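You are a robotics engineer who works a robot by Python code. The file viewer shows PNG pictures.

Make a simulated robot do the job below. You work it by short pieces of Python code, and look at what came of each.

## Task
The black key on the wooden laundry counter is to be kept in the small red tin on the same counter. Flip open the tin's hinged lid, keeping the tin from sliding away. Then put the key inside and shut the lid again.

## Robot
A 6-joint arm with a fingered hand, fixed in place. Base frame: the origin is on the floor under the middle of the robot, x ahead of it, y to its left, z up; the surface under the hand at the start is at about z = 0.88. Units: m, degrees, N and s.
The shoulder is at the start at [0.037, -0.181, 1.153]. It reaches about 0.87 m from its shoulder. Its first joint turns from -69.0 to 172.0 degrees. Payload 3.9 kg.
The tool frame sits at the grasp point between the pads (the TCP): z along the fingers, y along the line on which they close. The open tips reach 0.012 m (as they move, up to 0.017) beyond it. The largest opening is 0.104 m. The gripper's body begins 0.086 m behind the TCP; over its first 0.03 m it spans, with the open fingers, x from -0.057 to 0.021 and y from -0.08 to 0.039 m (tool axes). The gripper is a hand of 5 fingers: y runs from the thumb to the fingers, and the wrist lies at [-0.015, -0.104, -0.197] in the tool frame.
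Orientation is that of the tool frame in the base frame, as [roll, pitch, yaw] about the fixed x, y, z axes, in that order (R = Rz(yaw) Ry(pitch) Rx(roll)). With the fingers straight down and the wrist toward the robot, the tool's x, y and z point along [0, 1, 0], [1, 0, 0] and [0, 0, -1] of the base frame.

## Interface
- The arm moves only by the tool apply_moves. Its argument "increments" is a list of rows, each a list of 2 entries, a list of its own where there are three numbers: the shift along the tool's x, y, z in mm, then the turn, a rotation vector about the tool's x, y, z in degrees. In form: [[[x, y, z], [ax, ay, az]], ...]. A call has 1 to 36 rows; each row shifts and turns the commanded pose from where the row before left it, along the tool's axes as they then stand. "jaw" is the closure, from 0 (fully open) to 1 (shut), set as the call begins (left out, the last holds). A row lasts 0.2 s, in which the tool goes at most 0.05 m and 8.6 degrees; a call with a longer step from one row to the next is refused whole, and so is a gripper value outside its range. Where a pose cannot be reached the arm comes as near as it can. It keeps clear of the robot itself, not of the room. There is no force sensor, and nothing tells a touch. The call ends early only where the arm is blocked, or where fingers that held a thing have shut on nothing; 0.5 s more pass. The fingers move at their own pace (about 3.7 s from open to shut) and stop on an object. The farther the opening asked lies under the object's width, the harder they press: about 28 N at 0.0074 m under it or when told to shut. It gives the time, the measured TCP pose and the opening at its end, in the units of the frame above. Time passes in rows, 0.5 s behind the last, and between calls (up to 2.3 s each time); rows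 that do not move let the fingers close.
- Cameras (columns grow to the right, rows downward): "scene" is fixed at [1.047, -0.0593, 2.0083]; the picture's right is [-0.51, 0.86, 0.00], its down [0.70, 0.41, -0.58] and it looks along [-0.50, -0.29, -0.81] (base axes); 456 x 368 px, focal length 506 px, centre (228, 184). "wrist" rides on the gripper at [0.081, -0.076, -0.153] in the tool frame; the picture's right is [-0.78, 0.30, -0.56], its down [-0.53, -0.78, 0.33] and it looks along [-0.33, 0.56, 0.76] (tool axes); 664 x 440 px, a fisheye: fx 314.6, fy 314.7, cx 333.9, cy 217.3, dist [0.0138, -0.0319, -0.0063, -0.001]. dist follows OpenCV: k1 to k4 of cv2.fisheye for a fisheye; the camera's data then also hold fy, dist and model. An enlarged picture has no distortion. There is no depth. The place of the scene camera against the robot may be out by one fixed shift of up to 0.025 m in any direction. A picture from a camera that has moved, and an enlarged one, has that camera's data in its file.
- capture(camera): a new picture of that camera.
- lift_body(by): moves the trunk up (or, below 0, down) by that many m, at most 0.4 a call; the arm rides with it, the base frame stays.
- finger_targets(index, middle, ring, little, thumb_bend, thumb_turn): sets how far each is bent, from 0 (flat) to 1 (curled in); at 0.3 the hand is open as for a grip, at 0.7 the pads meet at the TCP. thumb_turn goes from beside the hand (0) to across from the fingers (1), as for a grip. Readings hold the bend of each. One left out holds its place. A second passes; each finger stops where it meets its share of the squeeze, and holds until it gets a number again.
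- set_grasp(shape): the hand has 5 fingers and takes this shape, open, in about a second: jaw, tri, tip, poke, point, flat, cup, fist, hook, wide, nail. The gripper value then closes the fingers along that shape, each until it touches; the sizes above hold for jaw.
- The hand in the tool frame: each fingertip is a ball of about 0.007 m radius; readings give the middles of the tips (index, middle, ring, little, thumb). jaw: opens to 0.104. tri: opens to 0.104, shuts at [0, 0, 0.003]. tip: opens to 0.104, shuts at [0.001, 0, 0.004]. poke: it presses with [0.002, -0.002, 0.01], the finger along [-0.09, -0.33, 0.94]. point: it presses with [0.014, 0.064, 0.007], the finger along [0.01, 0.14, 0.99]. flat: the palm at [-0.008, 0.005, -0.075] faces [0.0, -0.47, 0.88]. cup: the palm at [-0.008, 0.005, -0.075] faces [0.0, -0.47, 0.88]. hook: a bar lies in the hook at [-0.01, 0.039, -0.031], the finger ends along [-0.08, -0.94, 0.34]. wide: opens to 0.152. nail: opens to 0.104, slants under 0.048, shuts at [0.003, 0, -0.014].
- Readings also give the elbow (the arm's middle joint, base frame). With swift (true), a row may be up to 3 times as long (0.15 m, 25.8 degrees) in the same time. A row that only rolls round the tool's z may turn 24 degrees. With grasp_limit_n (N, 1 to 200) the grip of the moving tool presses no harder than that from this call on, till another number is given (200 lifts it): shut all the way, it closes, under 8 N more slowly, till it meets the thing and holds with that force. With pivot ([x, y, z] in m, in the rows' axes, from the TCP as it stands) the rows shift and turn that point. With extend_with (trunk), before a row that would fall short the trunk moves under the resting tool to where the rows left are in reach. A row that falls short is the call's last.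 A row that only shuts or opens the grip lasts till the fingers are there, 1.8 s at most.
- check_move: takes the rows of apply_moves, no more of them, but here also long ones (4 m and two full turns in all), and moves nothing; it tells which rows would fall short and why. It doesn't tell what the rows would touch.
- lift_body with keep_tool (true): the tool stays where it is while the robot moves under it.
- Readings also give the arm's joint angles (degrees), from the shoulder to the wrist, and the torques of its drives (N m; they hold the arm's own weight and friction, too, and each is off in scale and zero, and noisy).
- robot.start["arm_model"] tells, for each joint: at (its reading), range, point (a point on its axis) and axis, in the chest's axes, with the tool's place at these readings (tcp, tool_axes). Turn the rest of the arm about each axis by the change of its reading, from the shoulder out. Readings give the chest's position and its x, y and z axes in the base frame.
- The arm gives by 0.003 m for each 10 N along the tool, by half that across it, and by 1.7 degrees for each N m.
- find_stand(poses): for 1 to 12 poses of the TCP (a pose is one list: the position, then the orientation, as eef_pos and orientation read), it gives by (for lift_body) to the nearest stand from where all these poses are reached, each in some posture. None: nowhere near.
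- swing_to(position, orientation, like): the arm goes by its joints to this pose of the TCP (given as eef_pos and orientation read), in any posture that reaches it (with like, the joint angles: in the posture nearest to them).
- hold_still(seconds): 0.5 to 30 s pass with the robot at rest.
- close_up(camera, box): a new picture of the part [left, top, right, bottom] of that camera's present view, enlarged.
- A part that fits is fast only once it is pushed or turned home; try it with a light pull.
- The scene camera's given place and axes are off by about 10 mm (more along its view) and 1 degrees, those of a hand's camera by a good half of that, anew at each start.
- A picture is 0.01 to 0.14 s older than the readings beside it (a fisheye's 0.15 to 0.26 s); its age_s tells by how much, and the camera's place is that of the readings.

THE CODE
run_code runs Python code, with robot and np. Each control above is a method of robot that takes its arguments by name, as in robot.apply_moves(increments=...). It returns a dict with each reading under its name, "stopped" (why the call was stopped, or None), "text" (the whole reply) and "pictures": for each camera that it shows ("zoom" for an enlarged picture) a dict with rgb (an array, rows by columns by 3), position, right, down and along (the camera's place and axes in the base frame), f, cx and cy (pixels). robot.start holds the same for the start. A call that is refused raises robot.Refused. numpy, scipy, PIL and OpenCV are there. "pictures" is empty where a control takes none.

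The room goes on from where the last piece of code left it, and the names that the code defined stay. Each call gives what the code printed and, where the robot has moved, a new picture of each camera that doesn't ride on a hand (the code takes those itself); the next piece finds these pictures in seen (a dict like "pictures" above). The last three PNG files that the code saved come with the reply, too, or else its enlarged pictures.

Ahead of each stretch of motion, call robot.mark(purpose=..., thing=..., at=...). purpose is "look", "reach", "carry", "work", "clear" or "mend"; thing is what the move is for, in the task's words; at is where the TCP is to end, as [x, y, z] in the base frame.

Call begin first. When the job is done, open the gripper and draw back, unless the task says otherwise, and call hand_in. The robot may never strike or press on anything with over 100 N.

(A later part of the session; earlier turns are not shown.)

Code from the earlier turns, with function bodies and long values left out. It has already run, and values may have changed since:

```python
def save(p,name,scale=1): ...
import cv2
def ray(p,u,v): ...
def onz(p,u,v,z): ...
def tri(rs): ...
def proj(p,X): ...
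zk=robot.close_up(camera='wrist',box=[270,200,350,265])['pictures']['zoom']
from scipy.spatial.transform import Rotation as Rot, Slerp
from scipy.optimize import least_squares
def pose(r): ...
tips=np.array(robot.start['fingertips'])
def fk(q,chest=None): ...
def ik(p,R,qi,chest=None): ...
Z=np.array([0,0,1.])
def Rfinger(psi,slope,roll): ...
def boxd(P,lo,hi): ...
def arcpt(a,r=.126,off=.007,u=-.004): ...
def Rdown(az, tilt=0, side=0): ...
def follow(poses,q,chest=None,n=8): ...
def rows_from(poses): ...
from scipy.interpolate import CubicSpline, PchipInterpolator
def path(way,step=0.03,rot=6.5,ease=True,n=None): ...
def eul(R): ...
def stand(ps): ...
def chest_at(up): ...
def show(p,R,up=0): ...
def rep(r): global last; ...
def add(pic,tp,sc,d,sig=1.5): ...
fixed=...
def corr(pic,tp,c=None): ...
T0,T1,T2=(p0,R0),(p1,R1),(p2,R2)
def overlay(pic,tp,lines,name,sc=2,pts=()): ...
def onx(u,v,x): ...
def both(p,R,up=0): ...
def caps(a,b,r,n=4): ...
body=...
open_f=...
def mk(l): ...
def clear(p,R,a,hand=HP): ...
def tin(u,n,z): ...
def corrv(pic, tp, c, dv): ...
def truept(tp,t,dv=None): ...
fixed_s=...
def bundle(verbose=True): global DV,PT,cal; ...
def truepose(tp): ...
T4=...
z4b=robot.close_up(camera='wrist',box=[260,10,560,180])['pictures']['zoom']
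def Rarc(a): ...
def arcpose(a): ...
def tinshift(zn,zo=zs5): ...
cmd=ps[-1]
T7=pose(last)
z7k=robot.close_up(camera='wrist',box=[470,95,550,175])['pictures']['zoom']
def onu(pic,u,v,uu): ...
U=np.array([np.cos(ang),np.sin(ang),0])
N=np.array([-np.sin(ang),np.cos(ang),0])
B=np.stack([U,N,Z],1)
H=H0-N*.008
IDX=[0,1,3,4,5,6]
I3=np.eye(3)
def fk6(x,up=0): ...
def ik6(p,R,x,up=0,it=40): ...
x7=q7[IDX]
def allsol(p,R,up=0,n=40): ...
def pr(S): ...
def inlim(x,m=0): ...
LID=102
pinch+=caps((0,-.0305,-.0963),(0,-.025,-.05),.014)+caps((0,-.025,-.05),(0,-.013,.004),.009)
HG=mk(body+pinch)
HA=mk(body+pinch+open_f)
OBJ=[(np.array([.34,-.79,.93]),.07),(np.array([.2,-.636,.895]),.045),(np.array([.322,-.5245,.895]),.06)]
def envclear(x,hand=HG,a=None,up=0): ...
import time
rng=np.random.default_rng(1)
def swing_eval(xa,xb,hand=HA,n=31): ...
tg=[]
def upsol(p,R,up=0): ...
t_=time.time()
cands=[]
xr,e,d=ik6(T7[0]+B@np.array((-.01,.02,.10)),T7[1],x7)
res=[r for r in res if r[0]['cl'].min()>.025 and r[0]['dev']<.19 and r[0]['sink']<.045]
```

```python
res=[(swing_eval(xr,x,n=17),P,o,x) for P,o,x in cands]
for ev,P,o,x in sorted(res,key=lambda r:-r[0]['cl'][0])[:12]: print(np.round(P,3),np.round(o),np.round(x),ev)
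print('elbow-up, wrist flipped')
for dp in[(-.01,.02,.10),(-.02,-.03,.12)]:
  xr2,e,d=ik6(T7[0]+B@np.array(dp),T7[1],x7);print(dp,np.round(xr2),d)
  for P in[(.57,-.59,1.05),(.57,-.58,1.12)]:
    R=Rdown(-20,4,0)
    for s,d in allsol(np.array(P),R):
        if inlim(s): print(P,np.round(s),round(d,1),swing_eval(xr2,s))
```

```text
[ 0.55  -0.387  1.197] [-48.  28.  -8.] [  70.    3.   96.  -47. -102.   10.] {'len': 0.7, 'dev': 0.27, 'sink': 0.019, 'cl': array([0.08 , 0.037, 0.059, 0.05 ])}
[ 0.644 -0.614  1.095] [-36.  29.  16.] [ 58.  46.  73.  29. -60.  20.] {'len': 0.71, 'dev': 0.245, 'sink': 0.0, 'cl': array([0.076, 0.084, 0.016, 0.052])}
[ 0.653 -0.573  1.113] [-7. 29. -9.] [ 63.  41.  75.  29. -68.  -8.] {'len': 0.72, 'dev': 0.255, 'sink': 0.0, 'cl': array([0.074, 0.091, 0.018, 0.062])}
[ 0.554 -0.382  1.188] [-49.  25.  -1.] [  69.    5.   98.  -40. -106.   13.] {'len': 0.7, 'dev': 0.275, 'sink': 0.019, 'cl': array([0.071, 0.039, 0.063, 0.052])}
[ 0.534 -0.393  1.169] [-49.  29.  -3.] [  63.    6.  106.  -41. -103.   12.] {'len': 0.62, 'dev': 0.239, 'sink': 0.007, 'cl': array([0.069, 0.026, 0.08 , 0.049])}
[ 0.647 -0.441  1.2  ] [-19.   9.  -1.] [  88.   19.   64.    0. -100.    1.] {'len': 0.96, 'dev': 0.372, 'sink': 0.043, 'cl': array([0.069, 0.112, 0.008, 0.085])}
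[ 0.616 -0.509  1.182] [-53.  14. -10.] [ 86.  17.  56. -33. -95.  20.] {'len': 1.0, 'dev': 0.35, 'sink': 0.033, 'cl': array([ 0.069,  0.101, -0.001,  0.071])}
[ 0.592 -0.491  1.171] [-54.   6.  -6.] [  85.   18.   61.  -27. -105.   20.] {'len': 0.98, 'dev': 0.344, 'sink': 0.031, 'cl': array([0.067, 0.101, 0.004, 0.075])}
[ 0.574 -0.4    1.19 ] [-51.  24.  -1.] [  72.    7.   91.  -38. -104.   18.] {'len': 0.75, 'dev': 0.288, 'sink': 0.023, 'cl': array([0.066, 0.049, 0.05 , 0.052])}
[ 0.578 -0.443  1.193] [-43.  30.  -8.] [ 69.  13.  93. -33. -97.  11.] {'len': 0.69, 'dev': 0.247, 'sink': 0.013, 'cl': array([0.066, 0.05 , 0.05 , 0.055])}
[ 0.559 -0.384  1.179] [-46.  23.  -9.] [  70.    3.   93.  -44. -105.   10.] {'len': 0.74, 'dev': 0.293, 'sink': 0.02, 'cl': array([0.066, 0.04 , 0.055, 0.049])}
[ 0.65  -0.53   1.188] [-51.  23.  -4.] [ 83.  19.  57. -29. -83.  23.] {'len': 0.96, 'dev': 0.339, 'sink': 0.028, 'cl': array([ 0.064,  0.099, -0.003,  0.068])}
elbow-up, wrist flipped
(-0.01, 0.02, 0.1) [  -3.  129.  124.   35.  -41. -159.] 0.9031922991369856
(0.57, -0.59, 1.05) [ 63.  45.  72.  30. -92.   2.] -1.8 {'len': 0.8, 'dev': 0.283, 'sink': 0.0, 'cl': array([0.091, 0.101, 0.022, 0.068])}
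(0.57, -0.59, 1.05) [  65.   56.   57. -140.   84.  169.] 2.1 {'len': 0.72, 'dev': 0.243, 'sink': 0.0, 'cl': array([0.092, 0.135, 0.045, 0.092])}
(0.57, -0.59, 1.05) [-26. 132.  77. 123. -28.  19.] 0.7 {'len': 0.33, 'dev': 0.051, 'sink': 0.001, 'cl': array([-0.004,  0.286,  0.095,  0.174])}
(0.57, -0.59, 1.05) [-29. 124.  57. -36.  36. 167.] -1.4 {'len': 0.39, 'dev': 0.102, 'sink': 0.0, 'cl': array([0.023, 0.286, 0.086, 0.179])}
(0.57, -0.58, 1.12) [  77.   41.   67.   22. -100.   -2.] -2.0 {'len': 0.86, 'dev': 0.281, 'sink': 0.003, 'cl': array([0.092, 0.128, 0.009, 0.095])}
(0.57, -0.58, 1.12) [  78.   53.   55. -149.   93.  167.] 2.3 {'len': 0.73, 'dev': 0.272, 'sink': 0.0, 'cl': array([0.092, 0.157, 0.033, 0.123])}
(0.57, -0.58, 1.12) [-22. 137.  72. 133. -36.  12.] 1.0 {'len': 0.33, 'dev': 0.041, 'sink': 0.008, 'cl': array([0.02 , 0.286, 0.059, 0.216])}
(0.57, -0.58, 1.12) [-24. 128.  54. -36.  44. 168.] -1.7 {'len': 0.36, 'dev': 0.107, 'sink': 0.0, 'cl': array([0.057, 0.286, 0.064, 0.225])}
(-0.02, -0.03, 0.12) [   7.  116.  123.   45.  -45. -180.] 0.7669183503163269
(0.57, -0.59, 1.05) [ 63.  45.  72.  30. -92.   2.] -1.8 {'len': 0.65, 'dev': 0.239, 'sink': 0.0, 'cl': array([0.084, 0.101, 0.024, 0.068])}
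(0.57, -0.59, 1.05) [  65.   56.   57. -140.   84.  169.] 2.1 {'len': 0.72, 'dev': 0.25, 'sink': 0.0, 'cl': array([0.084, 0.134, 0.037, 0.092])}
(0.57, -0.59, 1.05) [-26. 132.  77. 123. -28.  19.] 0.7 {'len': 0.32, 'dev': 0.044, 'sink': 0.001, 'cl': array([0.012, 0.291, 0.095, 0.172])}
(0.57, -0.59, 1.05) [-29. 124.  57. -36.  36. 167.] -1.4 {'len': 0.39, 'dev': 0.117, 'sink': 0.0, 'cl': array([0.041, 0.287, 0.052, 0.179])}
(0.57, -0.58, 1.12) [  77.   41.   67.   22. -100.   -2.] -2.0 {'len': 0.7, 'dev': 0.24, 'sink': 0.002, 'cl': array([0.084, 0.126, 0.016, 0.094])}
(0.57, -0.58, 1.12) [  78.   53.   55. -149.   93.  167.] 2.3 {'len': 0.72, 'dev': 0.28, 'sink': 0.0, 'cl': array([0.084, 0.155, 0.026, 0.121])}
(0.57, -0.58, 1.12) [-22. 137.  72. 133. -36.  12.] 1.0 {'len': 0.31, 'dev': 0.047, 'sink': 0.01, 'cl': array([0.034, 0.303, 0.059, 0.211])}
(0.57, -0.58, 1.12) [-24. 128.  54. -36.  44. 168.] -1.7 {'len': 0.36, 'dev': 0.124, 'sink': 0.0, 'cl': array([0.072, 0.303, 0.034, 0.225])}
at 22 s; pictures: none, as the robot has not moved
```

```python
tipsh=caps((.010,.0276,-.0814),(.008,.035,-.037),.009)+caps((.008,.035,-.037),(.002,.014,.004),.008)
for x,y,z in[(-.01,.03,-.08),(-.028,.025,-.080),(-.047,.014,-.082)]:
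    tipsh+=caps((x,y,z),(x,y-.005,z+.052),.01)+caps((x,y-.005,z+.052),(x*.85,-.02,-.03),.01)
tipsh+=caps((0,-.0305,-.0963),(0,-.025,-.05),.014)+caps((0,-.025,-.05),(0,-.014,.003),.008)
HG=mk(body+tipsh);HK=mk(body+tipsh+caps((-.025,0,.008),(.026,0,.008),.003)+[(np.array([.023,.01,.008]),.003),(np.array([-.03,0,.008]),.005),(np.array([-.042,0,.008]),.003)])
KD=PT['ktip']-PT['ring'];KD[2]=0;KL=np.linalg.norm(KD);KD/=KL;print(KL,np.degrees(np.arctan2(KD[1],KD[0])))
G=PT['ring']+KD*.029;G[2]=.891
for up in(0,.04):
  for az in(-27,-20,-14):
    for ti,si in((4,8),(4,12),(4,16),(7,12)):
        x,e,d=ik6(G,Rdown(az,ti,si),[-55,135,52,-160,-28,-45],up)
        print(up,az,ti,si,np.round(x),round(d,2),round(e,4),clear(G,Rdown(az,ti,si),LID,HG))
def clear_in(p,R,hand,a=None):
    SP,SR=hand;P=p+SP@R.T;L=(P-H)@B
    W=[((-.083,.002,-.08),(.083,.006,0)),((-.083,.113,-.08),(.083,.117,0)),((-.083,.002,-.08),(-.079,.117,0)),((.079,.002,-.08),(.083,.117,0))]
    d=min((boxd(L,np.array(lo),np.array(hi))-SR).min() for lo,hi in W)
    return min(d,clear(p,R,LID if a is None else a,hand)[1:3].min())
from scipy.optimize import differential_evolution
def place_obj(v,up,ret=False):
    u,n,az,ti,si=v;R=Rdown(az,ti,si);sc=[];o=[]
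    x=np.array([-46,146,80,-110,-15,-100.])
    for z in(-.058,.02):
        p=tin(u,n,z);x,e,d=ik6(p,R,x,up,it=20)
        c=clear_in(p,R,HK);o.append((np.round(x),round(d,2),round(c,4)))
        sc+=[c/.008,(147.5-x[1])/2,(x[3]+164)/10,(x[5]+172)/10,d/.5,2-e*2000]
    return o if ret else -min(sc)
for up in(-.08,0,.05):
    s=differential_evolution(place_obj,[(-.04,.04),(.05,.1),(-15,35),(0,35),(-5,20)],args=(up,),maxiter=18,popsize=8,seed=0,polish=False)
    print(up,-s.fun,s.x,place_obj(s.x,up,True))
```

```text
0.0557358108326272 62.35621837273837
0 -27 4 8 [ -49.  133.   72. -215.   -7.   13.] 0.03 0.0 [ 0.0814  0.0105  0.0518 -0.0029]
0 -27 4 12 [ -52.  134.   62. -178.  -16.  -20.] 0.48 0.0 [ 0.091   0.0204  0.0586 -0.0029]
0 -27 4 16 [ -53.  133.   57. -166.  -21.  -29.] 0.71 0.0 [ 0.1005  0.0308  0.0668 -0.0029]
0 -27 7 12 [ -50.  133.   64. -175.  -12.  -25.] 0.37 0.0 [ 0.0861  0.0195  0.0655 -0.0036]
0 -20 4 8 [ -53.  135.   59. -174.  -20.  -30.] 0.65 0.0 [ 0.0869  0.0192  0.0635 -0.0029]
0 -20 4 12 [ -55.  134.   54. -164.  -25.  -37.] 0.85 0.0 [ 0.0972  0.0296  0.0698 -0.0029]
0 -20 4 16 [ -57.  133.   49. -157.  -31.  -41.] 0.99 0.0 [ 0.1073  0.0405  0.0775 -0.0029]
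0 -20 7 12 [ -53.  133.   56. -160.  -22.  -43.] 0.77 0.0 [ 0.0935  0.0308  0.0771 -0.0036]
0 -14 4 8 [ -56.  135.   52. -164.  -27.  -43.] 0.91 0.0 [ 0.0929  0.0283  0.0734 -0.0029]
0 -14 4 12 [ -59.  134.   47. -158.  -33.  -46.] 1.05 0.0 [ 0.1035  0.0388  0.0794 -0.0029]
0 -14 4 16 [ -62.  134.   41. -152.  -40.  -47.] 1.13 0.0 [ 0.114   0.0496  0.0866 -0.0029]
0 -14 7 12 [ -57.  133.   49. -154.  -30.  -51.] 1.0 0.0 [ 0.101   0.0413  0.0868 -0.0036]
0.04 -27 4 8 [ -59.  137.   60. -173.  -12.  -23.] 0.42 0.0 [ 0.0814  0.0105  0.0518 -0.0029]
0.04 -27 4 12 [ -60.  136.   55. -160.  -17.  -34.] 0.68 0.0 [ 0.091   0.0204  0.0586 -0.0029]
0.04 -27 4 16 [ -62.  134.   51. -151.  -23.  -40.] 0.85 0.0 [ 0.1005  0.0308  0.0668 -0.0029]
0.04 -27 7 12 [ -59.  134.   56. -152.  -15.  -43.] 0.62 0.0 [ 0.0861  0.0195  0.0655 -0.0036]
0.04 -20 4 8 [ -61.  136.   52. -159.  -21.  -42.] 0.79 0.0 [ 0.0869  0.0192  0.0635 -0.0029]
0.04 -20 4 12 [ -63.  135.   48. -152.  -27.  -45.] 0.95 0.0 [ 0.0972  0.0296  0.0698 -0.0029]
0.04 -20 4 16 [ -66.  134.   43. -146.  -32.  -47.] 1.06 0.0 [ 0.1073  0.0405  0.0775 -0.0029]
0.04 -20 7 12 [ -62.  134.   50. -146.  -24.  -53.] 0.9 0.0 [ 0.0935  0.0308  0.0771 -0.0036]
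0.04 -14 4 8 [ -64.  136.   46. -153.  -29.  -51.] 0.99 0.0 [ 0.0929  0.0283  0.0734 -0.0029]
0.04 -14 4 12 [ -67.  135.   41. -148.  -35.  -52.] 1.09 0.0 [ 0.1035  0.0388  0.0794 -0.0029]
0.04 -14 4 16 [ -71.  135.   35. -143.  -41.  -52.] 1.12 0.0 [ 0.114   0.0496  0.0866 -0.0029]
0.04 -14 7 12 [ -65.  134.   44. -143.  -32.  -58.] 1.08 0.0 [ 0.101   0.0413  0.0868 -0.0036]
-0.08 0.8859282519886628 [ 0.0039  0.0711  9.2327 24.7183 -4.9722] [(array([ -35.,  138.,   83.,  -91.,  -12., -138.]), np.float64(0.49), np.float64(0.0071)), (array([ -25.,  146.,   86., -132.,   -7.,  -90.]), np.float64(0.5), np.float64(0.0168))]
0 1.2326910371159003 [ 0.0042  0.0748 10.7515 20.3365 -4.7093] [(array([ -48.,  142.,   77.,  -87.,  -17., -139.]), np.float64(0.76), np.float64(0.0099)), (array([ -36.,  145.,   81., -115.,  -11., -109.]), np.float64(0.63), np.float64(0.014))]
0.05 1.4 [ 0.0028  0.0733 10.0818 17.9416 -3.7212] [(array([ -56.,  144.,   73.,  -84.,  -20., -138.]), np.float64(0.92), np.float64(0.0112)), (array([ -43.,  144.,   78., -106.,  -13., -117.]), np.float64(0.71), np.float64(0.0153))]
at 22 s; pictures: none, as the robot has not moved
```

```python
robot.mark(purpose='reach',thing='the black key',at=[float(v) for v in G])
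rep(robot.set_grasp(shape='tip'))
r8=last;T8=pose(last)
w8=robot.capture(camera='wrist')['pictures']['wrist'];save(w8,'w8.png',1.5)
zs8=robot.close_up(camera='scene',box=[125,150,265,263])['pictures']['zoom']
overlay(zs8,None,[],'zs8.png',2.8,[(T8[0]+T8[1]@np.array(t),'lime') for t in r8['fingertips']])
print(T8[1].T@ray(zs8,228,184)[1])
```

```text
{'stopped': None, 'time_s': 23.0, 'eef_pos': [0.5944, -0.3674, 1.0985], 'orientation': [-131.3, -64.7, -29.0], 'grip_width': 0.0986, 'bend': [0.29, 0.92, 0.93, 0.93, 0.34, 0.97], 'fingertips': [[0.0002, 0.06, 0.0028], [-0.009, -0.003, -0.0451], [-0.026, -0.0067, -0.0525], [-0.0375, -0.0095, -0.0571], [0.0003, -0.0593, 0.0016]], 'joint angles': [-16.1, 118.3, 0.0, 121.6, 14.5, -43.9, -151.6], 'joint torques': [10.69, 10.16, 0.09, -1.78, -0.85, -0.44, -0.09], 'elbow': [0.1222, -0.4728, 1.2886], 'chest position': [-0.0015, -0.0039, 1.1554]}
[-0.8511  0.4502 -0.2702]
at 23 s; pictures: scene, w8.png, zs8.png
```

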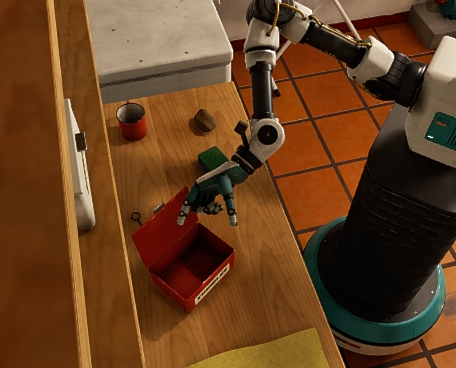

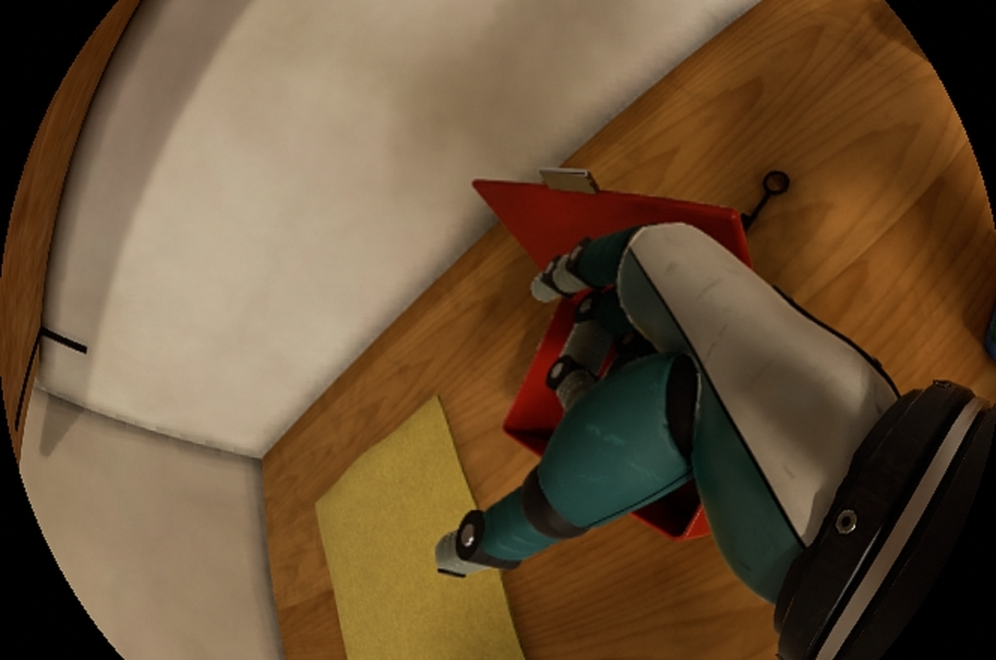

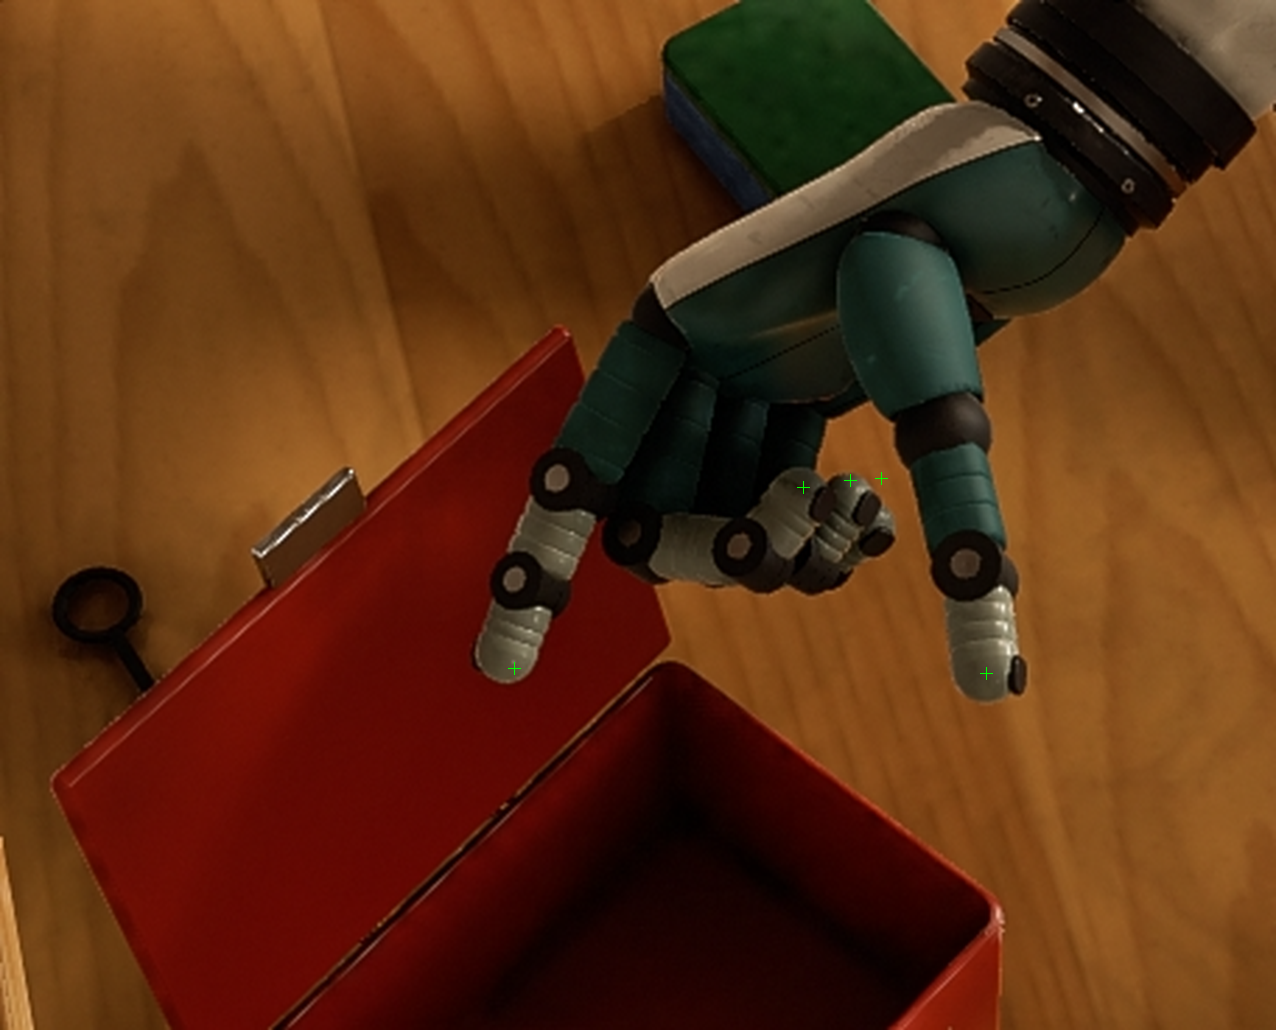

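```python
x8=np.array(r8['joint angles'])[IDX]
openpinch=caps((.010,.0276,-.0814),(.005,.047,-.04),.009)+caps((.005,.047,-.04),(0,.06,.003),.008)+caps((0,-.0305,-.0963),(0,-.0417,-.052),.014)+caps((0,-.0417,-.052),tips[4],.009)
HO=mk(body+tipsh+openpinch)
def dists(x,hand,a):
    p,R,J,pt=fk6(x)
    ax5=J[3:,3]/.2;ax6=J[3:,4]/.2
    arm=np.array([pt[3]+ax5*s for s in(.1,.16,.215)]+[pt[4]])
    P=np.r_[p+hand[0]@R.T,arm];SR=np.r_[hand[1],np.full(4,.052)]
    L=(P-H)@B
    W=[((-.083,.002,-.08),(.083,.006,0)),((-.083,.113,-.08),(.083,.117,0)),((-.083,.002,-.08),(-.079,.117,0)),((.079,.002,-.08),(.083,.117,0))]
    dw=min((boxd(L,np.array(lo),np.array(hi))-SR).min() for lo,hi in W)
    aa=np.radians(a);e=N*np.cos(aa)+Z*np.sin(aa);m=-N*np.sin(aa)+Z*np.cos(aa)
    L2=(P-H)@np.stack([U,e,m],1)
    dl=min((boxd(L2,np.array([-.085,0,0]),np.array([.085,.1187,.005]))-SR).min(),(boxd(L2,np.array([-.015,.118,0]),np.array([.015,.132,.004]))-SR).min())
    s=(P[:,0]-P[:,1])/2**.5
    sh=(np.hypot(np.maximum(1.17/2**.5-s,0),np.maximum(1.36-P[:,2],0))-SR).min()
    return p,R,np.linalg.det(J)*1e4,min(dw,dl),sh
def optpath(X0,hand,cmin,dmin=.55,a=102,nfev=40):
    X0=np.array(X0);n=len(X0)
    def f(v):
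        X=np.r_[[X0[0]],v.reshape(-1,6),[X0[-1]]];D=[dists(x,hand,a) for x in X]
        F=np.array([np.r_[d[0],.09*d[1].ravel(),np.radians(x)*.035] for d,x in zip(D,X)])
        r=[]
        for i in range(1,n-1):
            p,R,d,c,sh=D[i];x=X[i]
            r+=[(F[i+1]-2*F[i]+F[i-1])*60,(F[i+1]-F[i-1])*10,[max(0,cmin[i]-c)*400,max(0,.05-sh)*200,max(0,dmin-d)*15,max(0,x[1]-144.5),max(0,-158-x[3])*.5,max(0,-164-x[5])*.5,max(0,-62-x[0])]]
        return np.concatenate(r)
    m=len(f(X0[1:-1].ravel()))//(n-2);S=np.zeros((m*(n-2),6*(n-2)))
    for i in range(n-2): S[i*m:(i+1)*m,max(0,i-1)*6:min(n-2,i+2)*6]=1
    s=least_squares(f,X0[1:-1].ravel(),jac_sparsity=S,max_nfev=nfev,diff_step=None,x_scale=5.)
    return np.r_[[X0[0]],s.x.reshape(-1,6),[X0[-1]]]
def ori(R):
    # back to az, tilt, side
    y=R[:,1];az=np.degrees(np.arctan2(y[1],y[0]));ti=np.degrees(np.arcsin(y[2]));M=Rdown(az,ti).T@R
    return np.round([az,ti,np.degrees(np.arctan2(M[0,2],M[0,0]))],1)
def showpath(X,hand,a=102):
    for x in X:
        p,R,d,c,sh=dists(x,hand,a);print(np.round(x),np.round((p-H)@B,3),ori(R),round(d,2),round(c,3),round(sh,3))
RK=Rdown(-20,6,14)
preK=G+Z*.04
xk,e,d=ik6(preK,RK,[-55,135,52,-160,-28,-45]);print(xk,d)
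xm,e,d=ik6(tin(-.03,-.03,.185),Rdown(-20,45,35),[-10,130,100,-70,-15,-130]);print(xm,e,d)
X0=np.r_[np.linspace(x8,xm,8)[:-1],np.linspace(xm,xk,10)]
t_=time.time();XA=optpath(X0,HO,[0,.02]+[.03]*15);print(time.time()-t_);showpath(XA,HO)
```

```text
[ -47.0469  131.8132   57.8515 -170.9081  -25.045   -33.154 ] 0.7686069312801623
[   7.7093  104.593    92.2225 -174.1039   -5.0015  -57.6052] 0.019127569330474554 0.07548894480159453
2.7225985527038574
[ -16.  118.  122.   14.  -44. -152.] [-0.036  0.079  0.138] [-73.2 -18.5  72.6] 0.81 0.034 0.239
[ -19.  116.  114.   -7.  -37. -143.] [-0.018  0.081  0.158] [-64.4  -9.8  79.1] 0.71 0.033 0.237
[ -20.  116.  104.  -30.  -30. -128.] [-0.005  0.078  0.175] [-57.7  -1.4  82. ] 0.6 0.03 0.219
[ -21.  118.   94.  -55.  -26. -107.] [0.003 0.068 0.188] [-52.2   6.1  81.7] 0.55 0.031 0.196
[-19. 120.  86. -80. -22. -86.] [0.007 0.051 0.197] [-47.2  11.7  78.4] 0.58 0.03 0.174
[ -18.  122.   80. -103.  -22.  -67.] [0.008 0.03  0.201] [-42.6  15.6  73.4] 0.67 0.031 0.152
[ -17.  123.   76. -122.  -23.  -53.] [0.006 0.006 0.201] [-38.3  18.1  67.4] 0.74 0.032 0.128
[ -16.  124.   73. -137.  -24.  -44.] [ 0.004 -0.019  0.196] [-34.6  19.8  61.1] 0.76 0.04 0.113
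[ -17.  123.   71. -147.  -26.  -39.] [ 0.001 -0.042  0.188] [-31.4  21.1  55. ] 0.77 0.041 0.104
[ -18.  123.   68. -153.  -28.  -39.] [-0.001 -0.064  0.174] [-28.8  22.   49.5] 0.76 0.03 0.1
[ -19.  122.   67. -155.  -29.  -41.] [-0.003 -0.082  0.153] [-26.7  22.8  44.5] 0.75 0.03 0.102
[ -22.  122.   65. -155.  -29.  -45.] [-0.003 -0.096  0.128] [-25.2  23.2  40.2] 0.73 0.044 0.11
[ -26.  122.   64. -154.  -29.  -49.] [-0.004 -0.107  0.099] [-23.8  22.8  36.1] 0.74 0.062 0.123
[ -31.  123.   62. -152.  -28.  -52.] [-0.004 -0.117  0.068] [-22.4  21.2  31.8] 0.77 0.078 0.137
[ -36.  125.   60. -153.  -28.  -51.] [-0.005 -0.125  0.035] [-21.1  18.   27.1] 0.81 0.077 0.151
[ -42.  128.   58. -158.  -27.  -46.] [-0.008 -0.133  0.002] [-20.1  13.   21.4] 0.83 0.056 0.165
[ -47.  132.   58. -171.  -25.  -33.] [-0.013 -0.141 -0.03 ] [-20.   6.  14.] 0.77 0.033 0.182
at 23 s; pictures: none, as the robot has not moved
```

```python
for o in[(-22,6,22),(-24,7,24),(-20,6,20),(-18,6,18),(-22,8,20),(-24,8,22),(-20,8,18)]:
    out=[]
    for dz in(0,.025):
        x,e,d=ik6(G+Z*dz,Rdown(*o),[-55,135,52,-160,-28,-45]);out+=[np.round(x),round(d,2)]
    print(o,*out,np.round(np.sort((G+HG[0]@Rdown(*o).T)[:,2]-HG[1]-.88)[:6],4))
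add(z7k,T7,2,{'ring':(709,551),'bit':(355,831)},2)
add(z4b,T4,1.8,{'bit':(1049,463),'cloth':(144,833)},1.5)
z8c=robot.close_up(camera='wrist',box=[260,235,330,300])['pictures']['zoom'];save(z8c,'z8c.png',1)
for pic,tp,sc,a,b in[(zk,T0,2,(590,622),(622,600)),(z7k,T7,2,(528,728),(556,752)),(zk,T0,2,(667,830),(697,832)),(zk,T0,2,(667,830),(851,852))]:
    r_a,r_b=ray(pic,a[0]/sc,a[1]/sc),ray(pic,b[0]/sc,b[1]/sc);print(np.linalg.norm(r_a[1]-r_b[1])*np.linalg.norm(G-r_a[0]))
```

```text
(-22, 6, 22) [ -59.  131.   46. -147.  -34.  -46.] 1.07 [ -54.  131.   49. -154.  -33.  -42.] 1.02 [-0.0012  0.0015  0.0117  0.0118  0.012   0.0121]
(-24, 7, 24) [ -58.  130.   47. -144.  -33.  -47.] 1.04 [ -53.  129.   51. -152.  -32.  -43.] 0.98 [-0.0014  0.0019  0.0096  0.0099  0.0101  0.0103]
(-20, 6, 20) [ -59.  132.   46. -149.  -34.  -47.] 1.07 [ -54.  131.   49. -155.  -34.  -42.] 1.03 [-0.0013  0.0014  0.0134  0.0136  0.0138  0.014 ]
(-18, 6, 18) [ -59.  132.   46. -150.  -35.  -48.] 1.07 [ -54.  132.   49. -157.  -34.  -44.] 1.03 [-0.0013  0.0013  0.015   0.015   0.0153  0.0156]
(-22, 8, 20) [ -56.  130.   50. -147.  -30.  -49.] 0.98 [ -51.  130.   53. -155.  -28.  -44.] 0.91 [-0.0017  0.0019  0.0126  0.0132  0.0137  0.0142]
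(-24, 8, 22) [ -56.  130.   50. -146.  -29.  -49.] 0.97 [ -51.  129.   53. -154.  -28.  -43.] 0.9 [-0.0017  0.002   0.0109  0.0114  0.0119  0.0124]
(-20, 8, 18) [ -56.  131.   50. -149.  -30.  -50.] 0.98 [ -51.  130.   53. -156.  -29.  -45.] 0.92 [-0.0018  0.0018  0.0142  0.0144  0.0149  0.0155]
0.004683908330143361
0.003951225172879975
0.003629420296175277
0.02241101595586906
at 23 s; pictures: z8c.png
```

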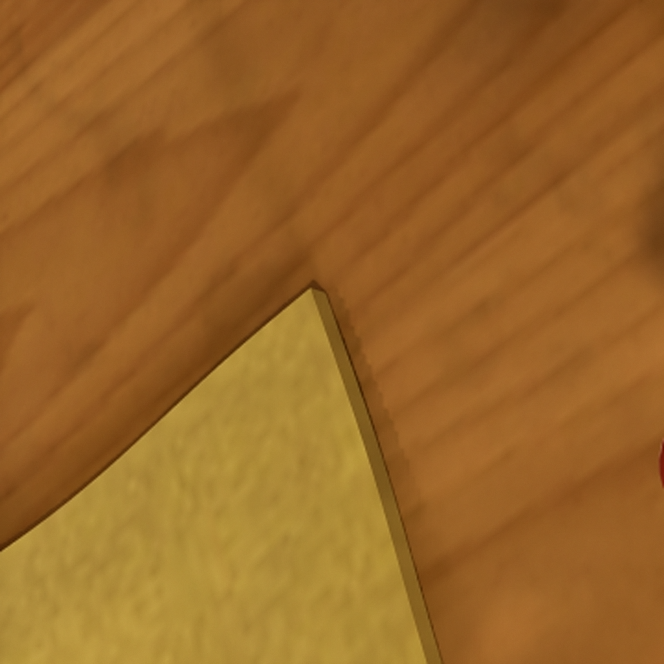

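```python
RK=Rdown(-20,7,20);preK=G+Z*.025
xk,e,d=ik6(preK,RK,[-55,135,52,-160,-28,-45])
X0=XA.copy();X0[-1]=xk
XA=optpath(X0,HO,[0,.02]+[.03]*15,dmin=.6,nfev=80);showpath(XA,HO)
def joint_rows(X,start,end,step=.035,rot=7.,jstep=14):
    t=np.linspace(0,1,len(X));cs=CubicSpline(t,X);tt=np.linspace(0,1,300);F=[fk6(cs(s))[:2] for s in tt];XX=cs(tt)
    d=[max(np.linalg.norm(F[i+1][0]-F[i][0])/step,np.degrees(np.linalg.norm(cv2.Rodrigues(F[i][1].T@F[i+1][1])[0]))/rot,np.abs(XX[i+1]-XX[i]).max()/jstep) for i in range(299)]
    c=np.r_[0,np.cumsum(d)];n=int(np.ceil(c[-1]))+2;wgt=np.ones(n);wgt[[0,-1]]=.35;wgt[[1,-2]]=.7
    ss=np.interp(np.r_[0,np.cumsum(wgt)]/wgt.sum()*c[-1],c,tt)
    e0=(start[0]-F[0][0],Rot.from_matrix(start[1]@F[0][1].T).as_rotvec());e1=(end[0]-F[-1][0],Rot.from_matrix(end[1]@F[-1][1].T).as_rotvec())
    out=[]
    for s in ss:
        p,R=fk6(cs(s))[:2];out.append((p+e0[0]*(1-s)+e1[0]*s,Rot.from_rotvec(e0[1]*(1-s)+e1[1]*s).as_matrix()@R))
    return out
cur=((T8[0]+cmd[0])/2,cmd[1])
ps=joint_rows(XA,cur,(preK,RK));rows=rows_from(ps);print(len(rows))
chk=robot.check_move(increments=rows_from(ps+[(G,Rdown(-20,4.5,20))]))['text'];print(chk)
```

```text
[ -16.  118.  122.   14.  -44. -152.] [-0.036  0.079  0.138] [-73.2 -18.5  72.6] 0.81 0.034 0.239
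[ -18.  117.  114.   -3.  -39. -145.] [-0.017  0.076  0.161] [-66.5 -10.3  78.4] 0.75 0.033 0.233
[ -20.  117.  106.  -22.  -33. -134.] [-0.002  0.069  0.181] [-61.3  -2.4  81.7] 0.67 0.03 0.213
[ -21.  118.   96.  -43.  -28. -118.] [0.009 0.056 0.195] [-56.8   4.7  82.8] 0.6 0.03 0.19
[-21. 119.  87. -65. -25. -99.] [0.016 0.039 0.203] [-52.7  10.4  81.6] 0.6 0.03 0.171
[-20. 120.  80. -87. -23. -80.] [0.018 0.019 0.206] [-48.8  14.4  78.4] 0.66 0.03 0.157
[ -20.  121.   75. -106.  -24.  -64.] [ 0.018 -0.003  0.204] [-44.8  16.9  73.8] 0.73 0.03 0.14
[ -20.  122.   71. -122.  -25.  -52.] [ 0.015 -0.026  0.197] [-41.   18.2  68.5] 0.79 0.035 0.121
[ -20.  123.   68. -135.  -27.  -43.] [ 0.012 -0.049  0.186] [-37.3  18.6  62.7] 0.83 0.035 0.108
[ -22.  123.   65. -144.  -30.  -38.] [ 0.007 -0.069  0.17 ] [-34.   18.3  56.8] 0.86 0.03 0.101
[ -24.  123.   62. -151.  -32.  -35.] [ 0.003 -0.087  0.149] [-31.2  17.6  50.9] 0.87 0.03 0.1
[ -27.  124.   61. -154.  -33.  -35.] [ 0.    -0.1    0.123] [-28.9  16.6  45.3] 0.88 0.043 0.105
[ -30.  124.   59. -156.  -33.  -36.] [-0.003 -0.111  0.094] [-26.8  15.3  40. ] 0.89 0.061 0.115
[ -35.  125.   58. -157.  -33.  -38.] [-0.006 -0.12   0.062] [-24.9  13.6  35. ] 0.91 0.078 0.129
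[ -40.  127.   56. -157.  -33.  -40.] [-0.008 -0.127  0.028] [-23.1  11.7  30. ] 0.94 0.084 0.147
[ -46.  128.   53. -156.  -33.  -42.] [-0.01  -0.134 -0.008] [-21.5   9.5  25. ] 0.97 0.063 0.168
[ -53.  131.   50. -154.  -33.  -44.] [-0.013 -0.141 -0.045] [-20.   7.  20.] 1.01 0.049 0.189
21
every row is in reach
fingertips at the last pose, as now bent (base frame): [[0.631, -0.609, 0.894], [0.561, -0.609, 0.93], [0.55, -0.624, 0.931], [0.544, -0.636, 0.931], [0.52, -0.568, 0.885]]
at 23 s; pictures: scene
```

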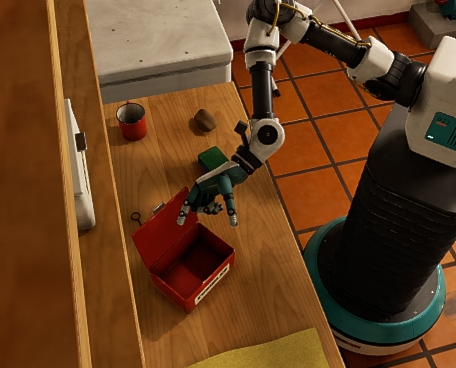

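```python
rep(robot.apply_moves(increments=rows,jaw=0.86));cmd=ps[-1]
r9=last;T9=pose(last);print(T9[0]-cmd[0],ori(T9[1]))
def keyl(): return [([PT['ring']+KD*.013,PT['ktip']],'cyan'),([PT['ring']+.013*np.array([np.cos(t),np.sin(t),0]) for t in np.linspace(0,6.283,30)],'cyan')]
def tipsw(r): 
    p,R=pose(r);return [p+R@np.array(r['fingertips'][i]) for i in(0,4)]
z9=robot.close_up(camera='wrist',box=[235,225,365,345])['pictures']['zoom']
overlay(z9,T9,keyl(),'z9.png',2,[(t,'lime') for t in tipsw(r9)])
zs9=robot.close_up(camera='scene',box=[100,185,176,246])['pictures']['zoom']
overlay(zs9,None,keyl(),'zs9.png',2.5,[(t,'lime') for t in tipsw(r9)])
print(tipsw(r9))
```

```text
{'stopped': None, 'time_s': 28.6, 'eef_pos': [0.5732, -0.5881, 0.9148], 'orientation': [172.7, -20.0, 72.4], 'grip_width': 0.0147, 'bend': [0.64, 0.93, 0.95, 0.96, 0.64, 1.0], 'fingertips': [[0.0, 0.014, 0.0036], [-0.0088, -0.0045, -0.0473], [-0.0254, -0.0073, -0.0555], [-0.0369, -0.0078, -0.0622], [0.0002, -0.0158, 0.003]], 'joint angles': [-51.4, 129.7, 0.0, 52.1, -155.8, -31.2, -44.2], 'joint torques': [14.83, 7.5, 0.1, -5.17, -0.17, 0.12, -0.01], 'elbow': [0.2319, -0.4358, 1.2418], 'chest position': [-0.001, -0.0038, 1.1561]}
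[-0.0033  0.0003 -0.0012] [-20.1   6.9  20.2]
[array([ 0.5871, -0.5919,  0.9131]), array([ 0.5592, -0.5817,  0.9102])]
at 29 s; pictures: scene, z9.png, zs9.png
```

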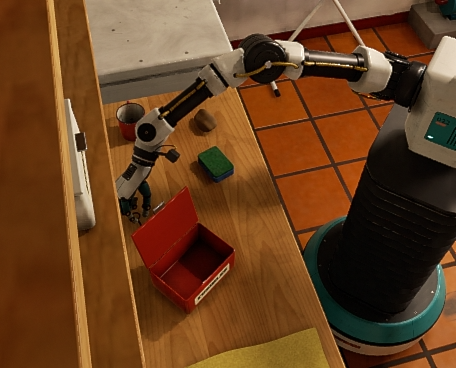

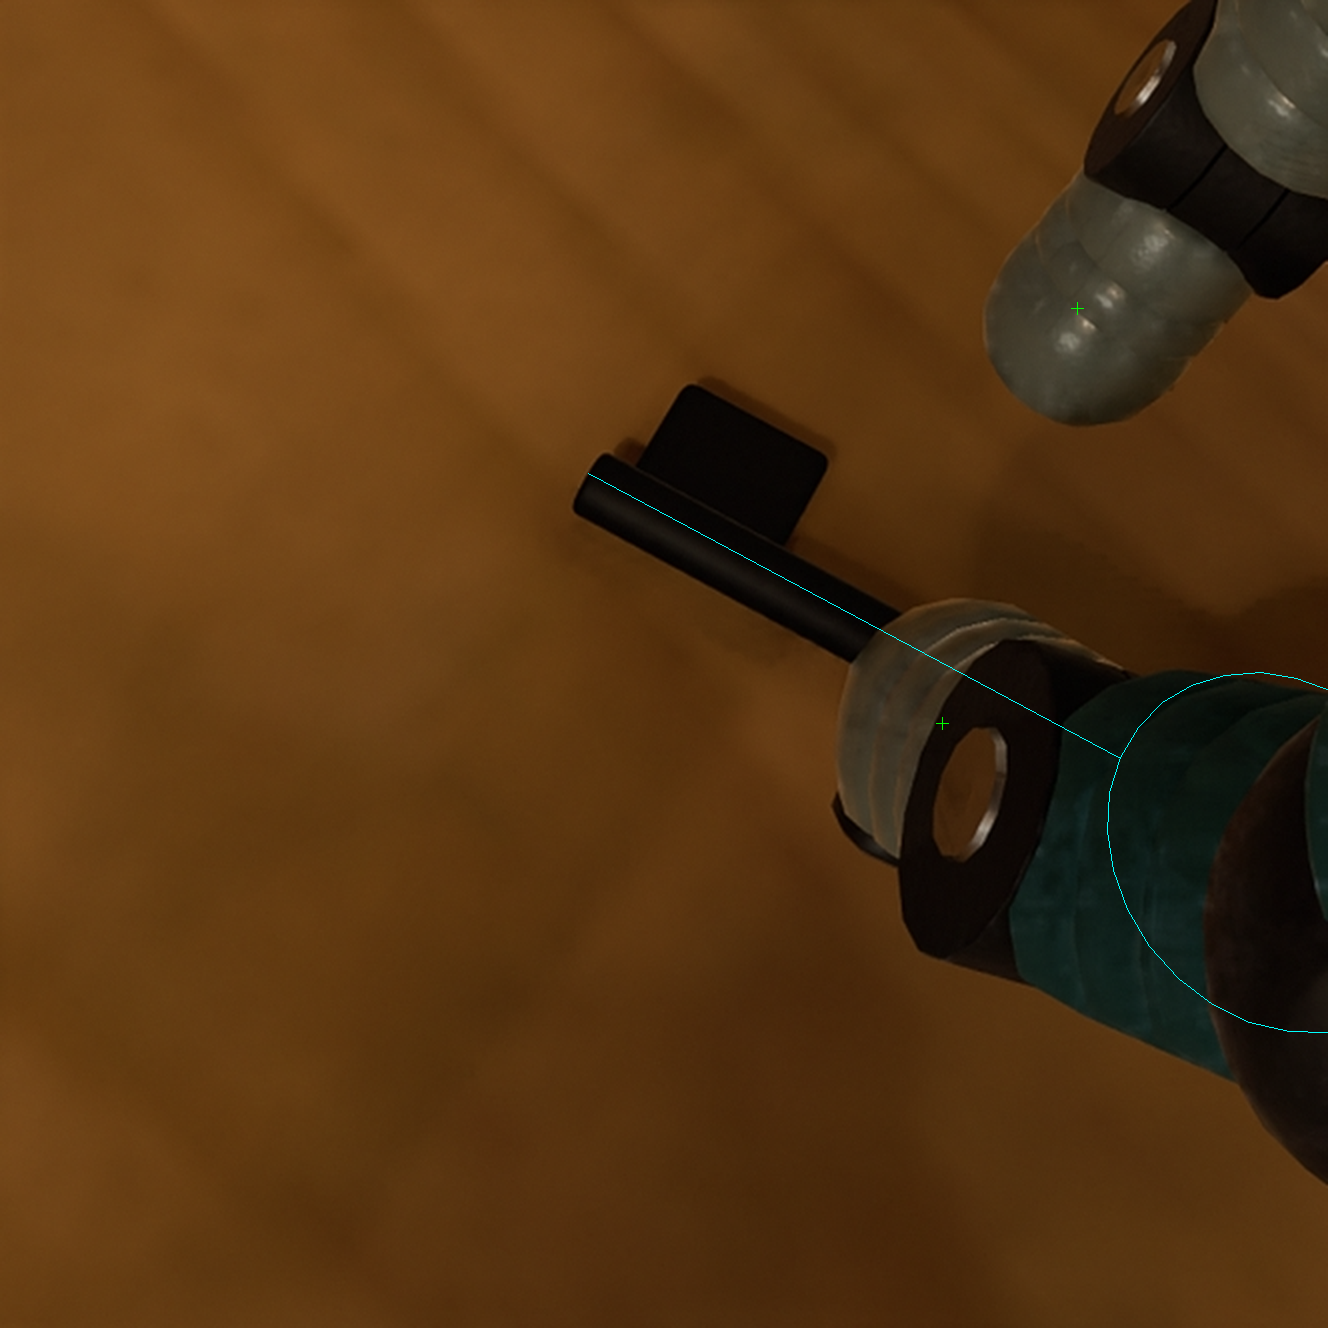

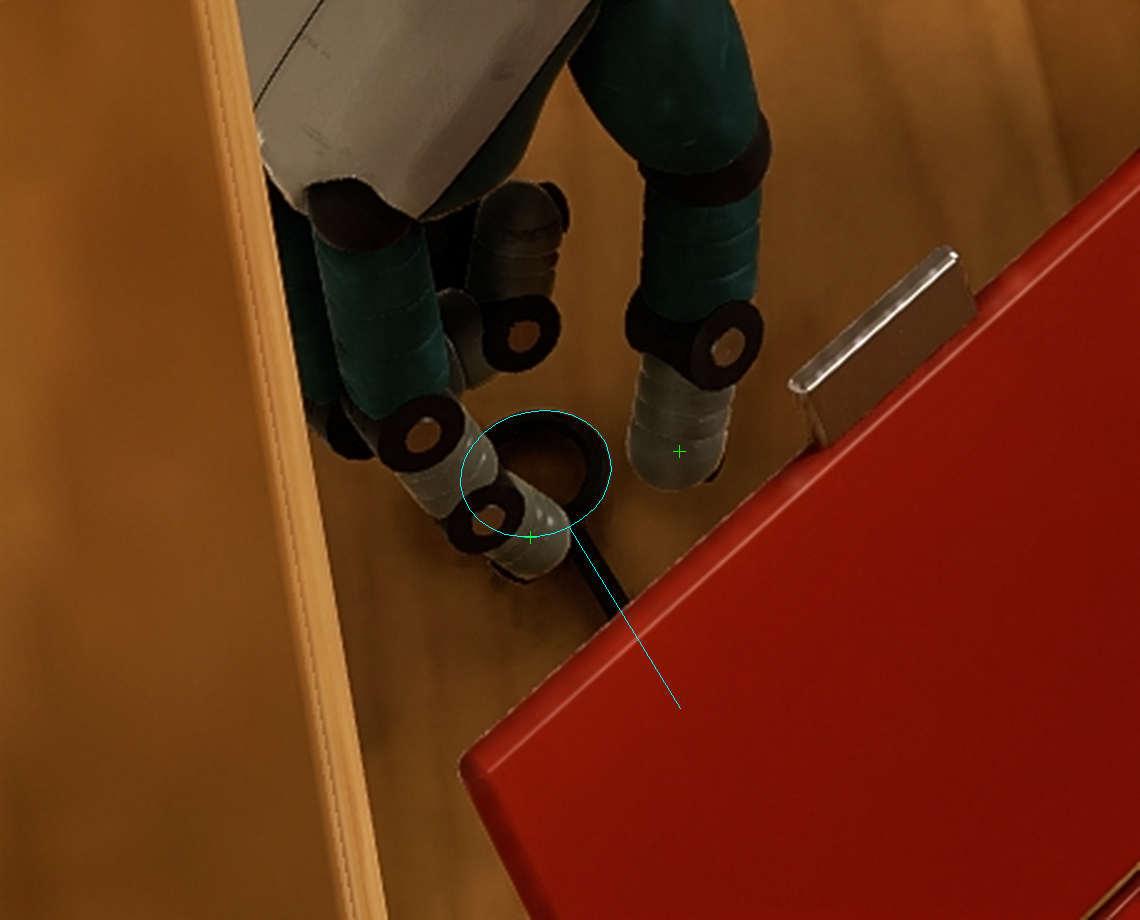

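```python
add(z9,T9,2,{'ktip':(588,482),'bit':(832,459)},2)
fixed+=[(z9,T9,1086/2,323/2,np.array(r9['fingertips'][0]))]
fixed_s+=[(zs9,528/2.5,536/2.5,T9,np.array(r9['fingertips'][0])),(zs9,676/2.5,444/2.5,T9,np.array(r9['fingertips'][4]))]
bundle()
KD=PT['ktip']-PT['ring'];KD[2]=0;KD/=np.linalg.norm(KD);KA=np.cross(KD,Z);KB=np.stack([KD,KA,Z],1)
print([(truept(T9,np.array(r9['fingertips'][i]))-PT['ring'])@KB for i in(0,4)])
c=corr(z9,T9)
def rad(cam,a,b,P): return np.linalg.norm(ray(cam,*a)[1]-ray(cam,*b)[1])*np.linalg.norm(P-cam['position'])
print('idx r',rad(c,(1086/2,323/2),(984/2,323/2),tipsw(r9)[0]),'thumb d',rad(corr(zs9,None),(627/2.5,440/2.5),(727/2.5,446/2.5),tipsw(r9)[1]),'shaft',rad(c,(880/2,598/2),(848/2,656/2),PT['ktip']))
for o in[(-20,0,22),(-18,0,20),(-20,1,22),(-22,1,24),(-20,2,20)]:
    out=[]
    for dz in(0,.02):
        x,e,d=ik6(G+Z*dz,Rdown(*o),[-55,135,52,-160,-28,-45]);out+=[np.round(x),round(d,2)]
    print(o,*out,np.round(np.sort((G+HG[0]@Rdown(*o).T)[:,2]-HG[1]-.88)[:6],4))
```

```text
cost 38.3361711418274 102 cal [-0.0016  0.0002  0.0042 -0.0027  0.0147  0.007   0.002   0.0072 -0.0064
 -0.0027  0.0048 -0.0047]
[[ 0.0003  0.001  -0.0001  0.0006 -0.0023 -0.0034]
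 [-0.0015 -0.001  -0.0003 -0.0001  0.      0.001 ]
 [ 0.0012 -0.0001 -0.0001 -0.0019 -0.0017 -0.0057]
 [ 0.0001  0.     -0.0003  0.0014  0.0009 -0.0009]
 [-0.001  -0.0002  0.0008  0.0004  0.0079  0.0098]
 [ 0.0001  0.      0.0003  0.0014  0.0005 -0.0005]
 [ 0.0002  0.0001 -0.0004 -0.0016 -0.0011 -0.0011]]
BL [ 0.5317 -0.4275  0.9653] [0.0006 0.0006 0.0008]
BR [ 0.6988 -0.4606  0.9653] [0.0007 0.0007 0.0008]
FL [ 0.5544 -0.3111  0.9654] [0.0006 0.0006 0.0008]
FR [ 0.7207 -0.3435  0.9656] [0.0008 0.0006 0.0008]
bit [ 0.5919 -0.5822  0.8821] [0.0008 0.0008 0.001 ]
cloth [ 0.897  -0.3571  0.8843] [0.0027 0.001  0.0021]
ktip [ 0.5888 -0.5645  0.8819] [0.0007 0.0008 0.001 ]
ring [ 0.5629 -0.614   0.8819] [0.0008 0.0009 0.0011]
tabF [ 0.6559 -0.3171  0.9646] [0.0007 0.0006 0.0008]
tabFj [ 0.6535 -0.3297  0.9644] [0.0007 0.0006 0.0009]
tabN [ 0.6258 -0.3111  0.964 ] [0.0007 0.0006 0.0008]
tabNj [ 0.6229 -0.3237  0.9645] [0.0007 0.0006 0.0009]
[array([0.0309, 0.0111, 0.0316]), array([ 0.0269, -0.0183,  0.0287])]
idx r 0.006692754429013149 thumb d 0.01681652959401572 shaft 0.004626772048991872
(-20, 0, 22) [ -65.  134.   36. -151.  -44.  -37.] 1.12 [ -61.  134.   39. -155.  -44.  -35.] 1.13 [0.     0.0002 0.0112 0.0112 0.0121 0.013 ]
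(-18, 0, 20) [ -66.  135.   36. -152.  -44.  -38.] 1.12 [ -61.  134.   38. -156.  -44.  -36.] 1.13 [-0.0001  0.0002  0.0131  0.0131  0.0135  0.0139]
(-20, 1, 22) [ -64.  134.   38. -151.  -43.  -38.] 1.13 [ -60.  133.   40. -155.  -42.  -36.] 1.13 [-0.      0.0003  0.0114  0.0114  0.0121  0.0128]
(-22, 1, 24) [ -64.  133.   38. -149.  -42.  -37.] 1.13 [ -60.  133.   41. -154.  -42.  -35.] 1.13 [0.     0.0004 0.0094 0.0094 0.0102 0.011 ]
(-20, 2, 20) [ -62.  134.   42. -153.  -39.  -40.] 1.11 [ -58.  133.   44. -157.  -38.  -37.] 1.1 [-0.0003  0.0004  0.0134  0.0134  0.0139  0.0142]
at 29 s; pictures: none, as the robot has not moved
```

```python
RK=Rdown(-21,1,22)
mid_t=np.array([0,-.0005,.0033])
gp=PT['ring']+KD*.0275;gp[2]=.8797+.0082+.0003
tgt=(gp-RK@mid_t,RK);print(tgt[0])
cur=truepose(T9)
ps=path([cur,(tgt[0]+Z*.008,RK),tgt],n=7)
chk=robot.check_move(increments=rows_from(ps+[(tgt[0]-Z*.003,RK)]))['text'];print(chk)
def look_key(tag):
    r=last;T=pose(r)
    z=robot.close_up(camera='wrist',box=[265,245,395,365])['pictures']['zoom']
    overlay(z,T,keyl(),f'z{tag}.png',1.8,[(t,'lime') for t in tipsw(r)])
    zs=robot.close_up(camera='scene',box=[100,185,176,246])['pictures']['zoom']
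    overlay(zs,None,keyl(),f'zs{tag}.png',2.5,[(t,'lime') for t in tipsw(r)])
    print([(t-PT['ring'])@KB for t in tipsw(r)],ori(T[1]));return r,T,z,zs
if chk.startswith('every'):
    rep(robot.apply_moves(increments=rows_from(ps)));cmd=ps[-1]
    r10,T10,z10,zs10=look_key(10)
```

```text
[ 0.5756 -0.591   0.8913]
every row is in reach
fingertips at the last pose, as now bent (base frame): [[0.591, -0.596, 0.885], [0.563, -0.614, 0.929], [0.554, -0.63, 0.93], [0.548, -0.642, 0.932], [0.562, -0.585, 0.886]]
{'stopped': None, 'time_s': 30.5, 'eef_pos': [0.5767, -0.5929, 0.8949], 'orientation': [178.9, -21.9, 69.3], 'grip_width': 0.0149, 'bend': [0.64, 0.93, 0.95, 0.96, 0.64, 1.0], 'fingertips': [[0.0, 0.014, 0.0036], [-0.0088, -0.0045, -0.0473], [-0.0254, -0.0073, -0.0555], [-0.0369, -0.0078, -0.0622], [0.0014, -0.0153, 0.0036]], 'joint angles': [-63.7, 133.6, 0.0, 38.0, -151.6, -41.7, -37.1], 'joint torques': [12.34, 5.33, -0.03, -4.0, -0.27, -0.05, -0.11], 'elbow': [0.2608, -0.4213, 1.205], 'chest position': [-0.002, -0.0059, 1.1559]}
[array([0.0281, 0.0163, 0.0099]), array([ 0.026 , -0.013 ,  0.0099])] [-21.1   1.   21.9]
at 31 s; pictures: scene, z10.png, zs10.png
```

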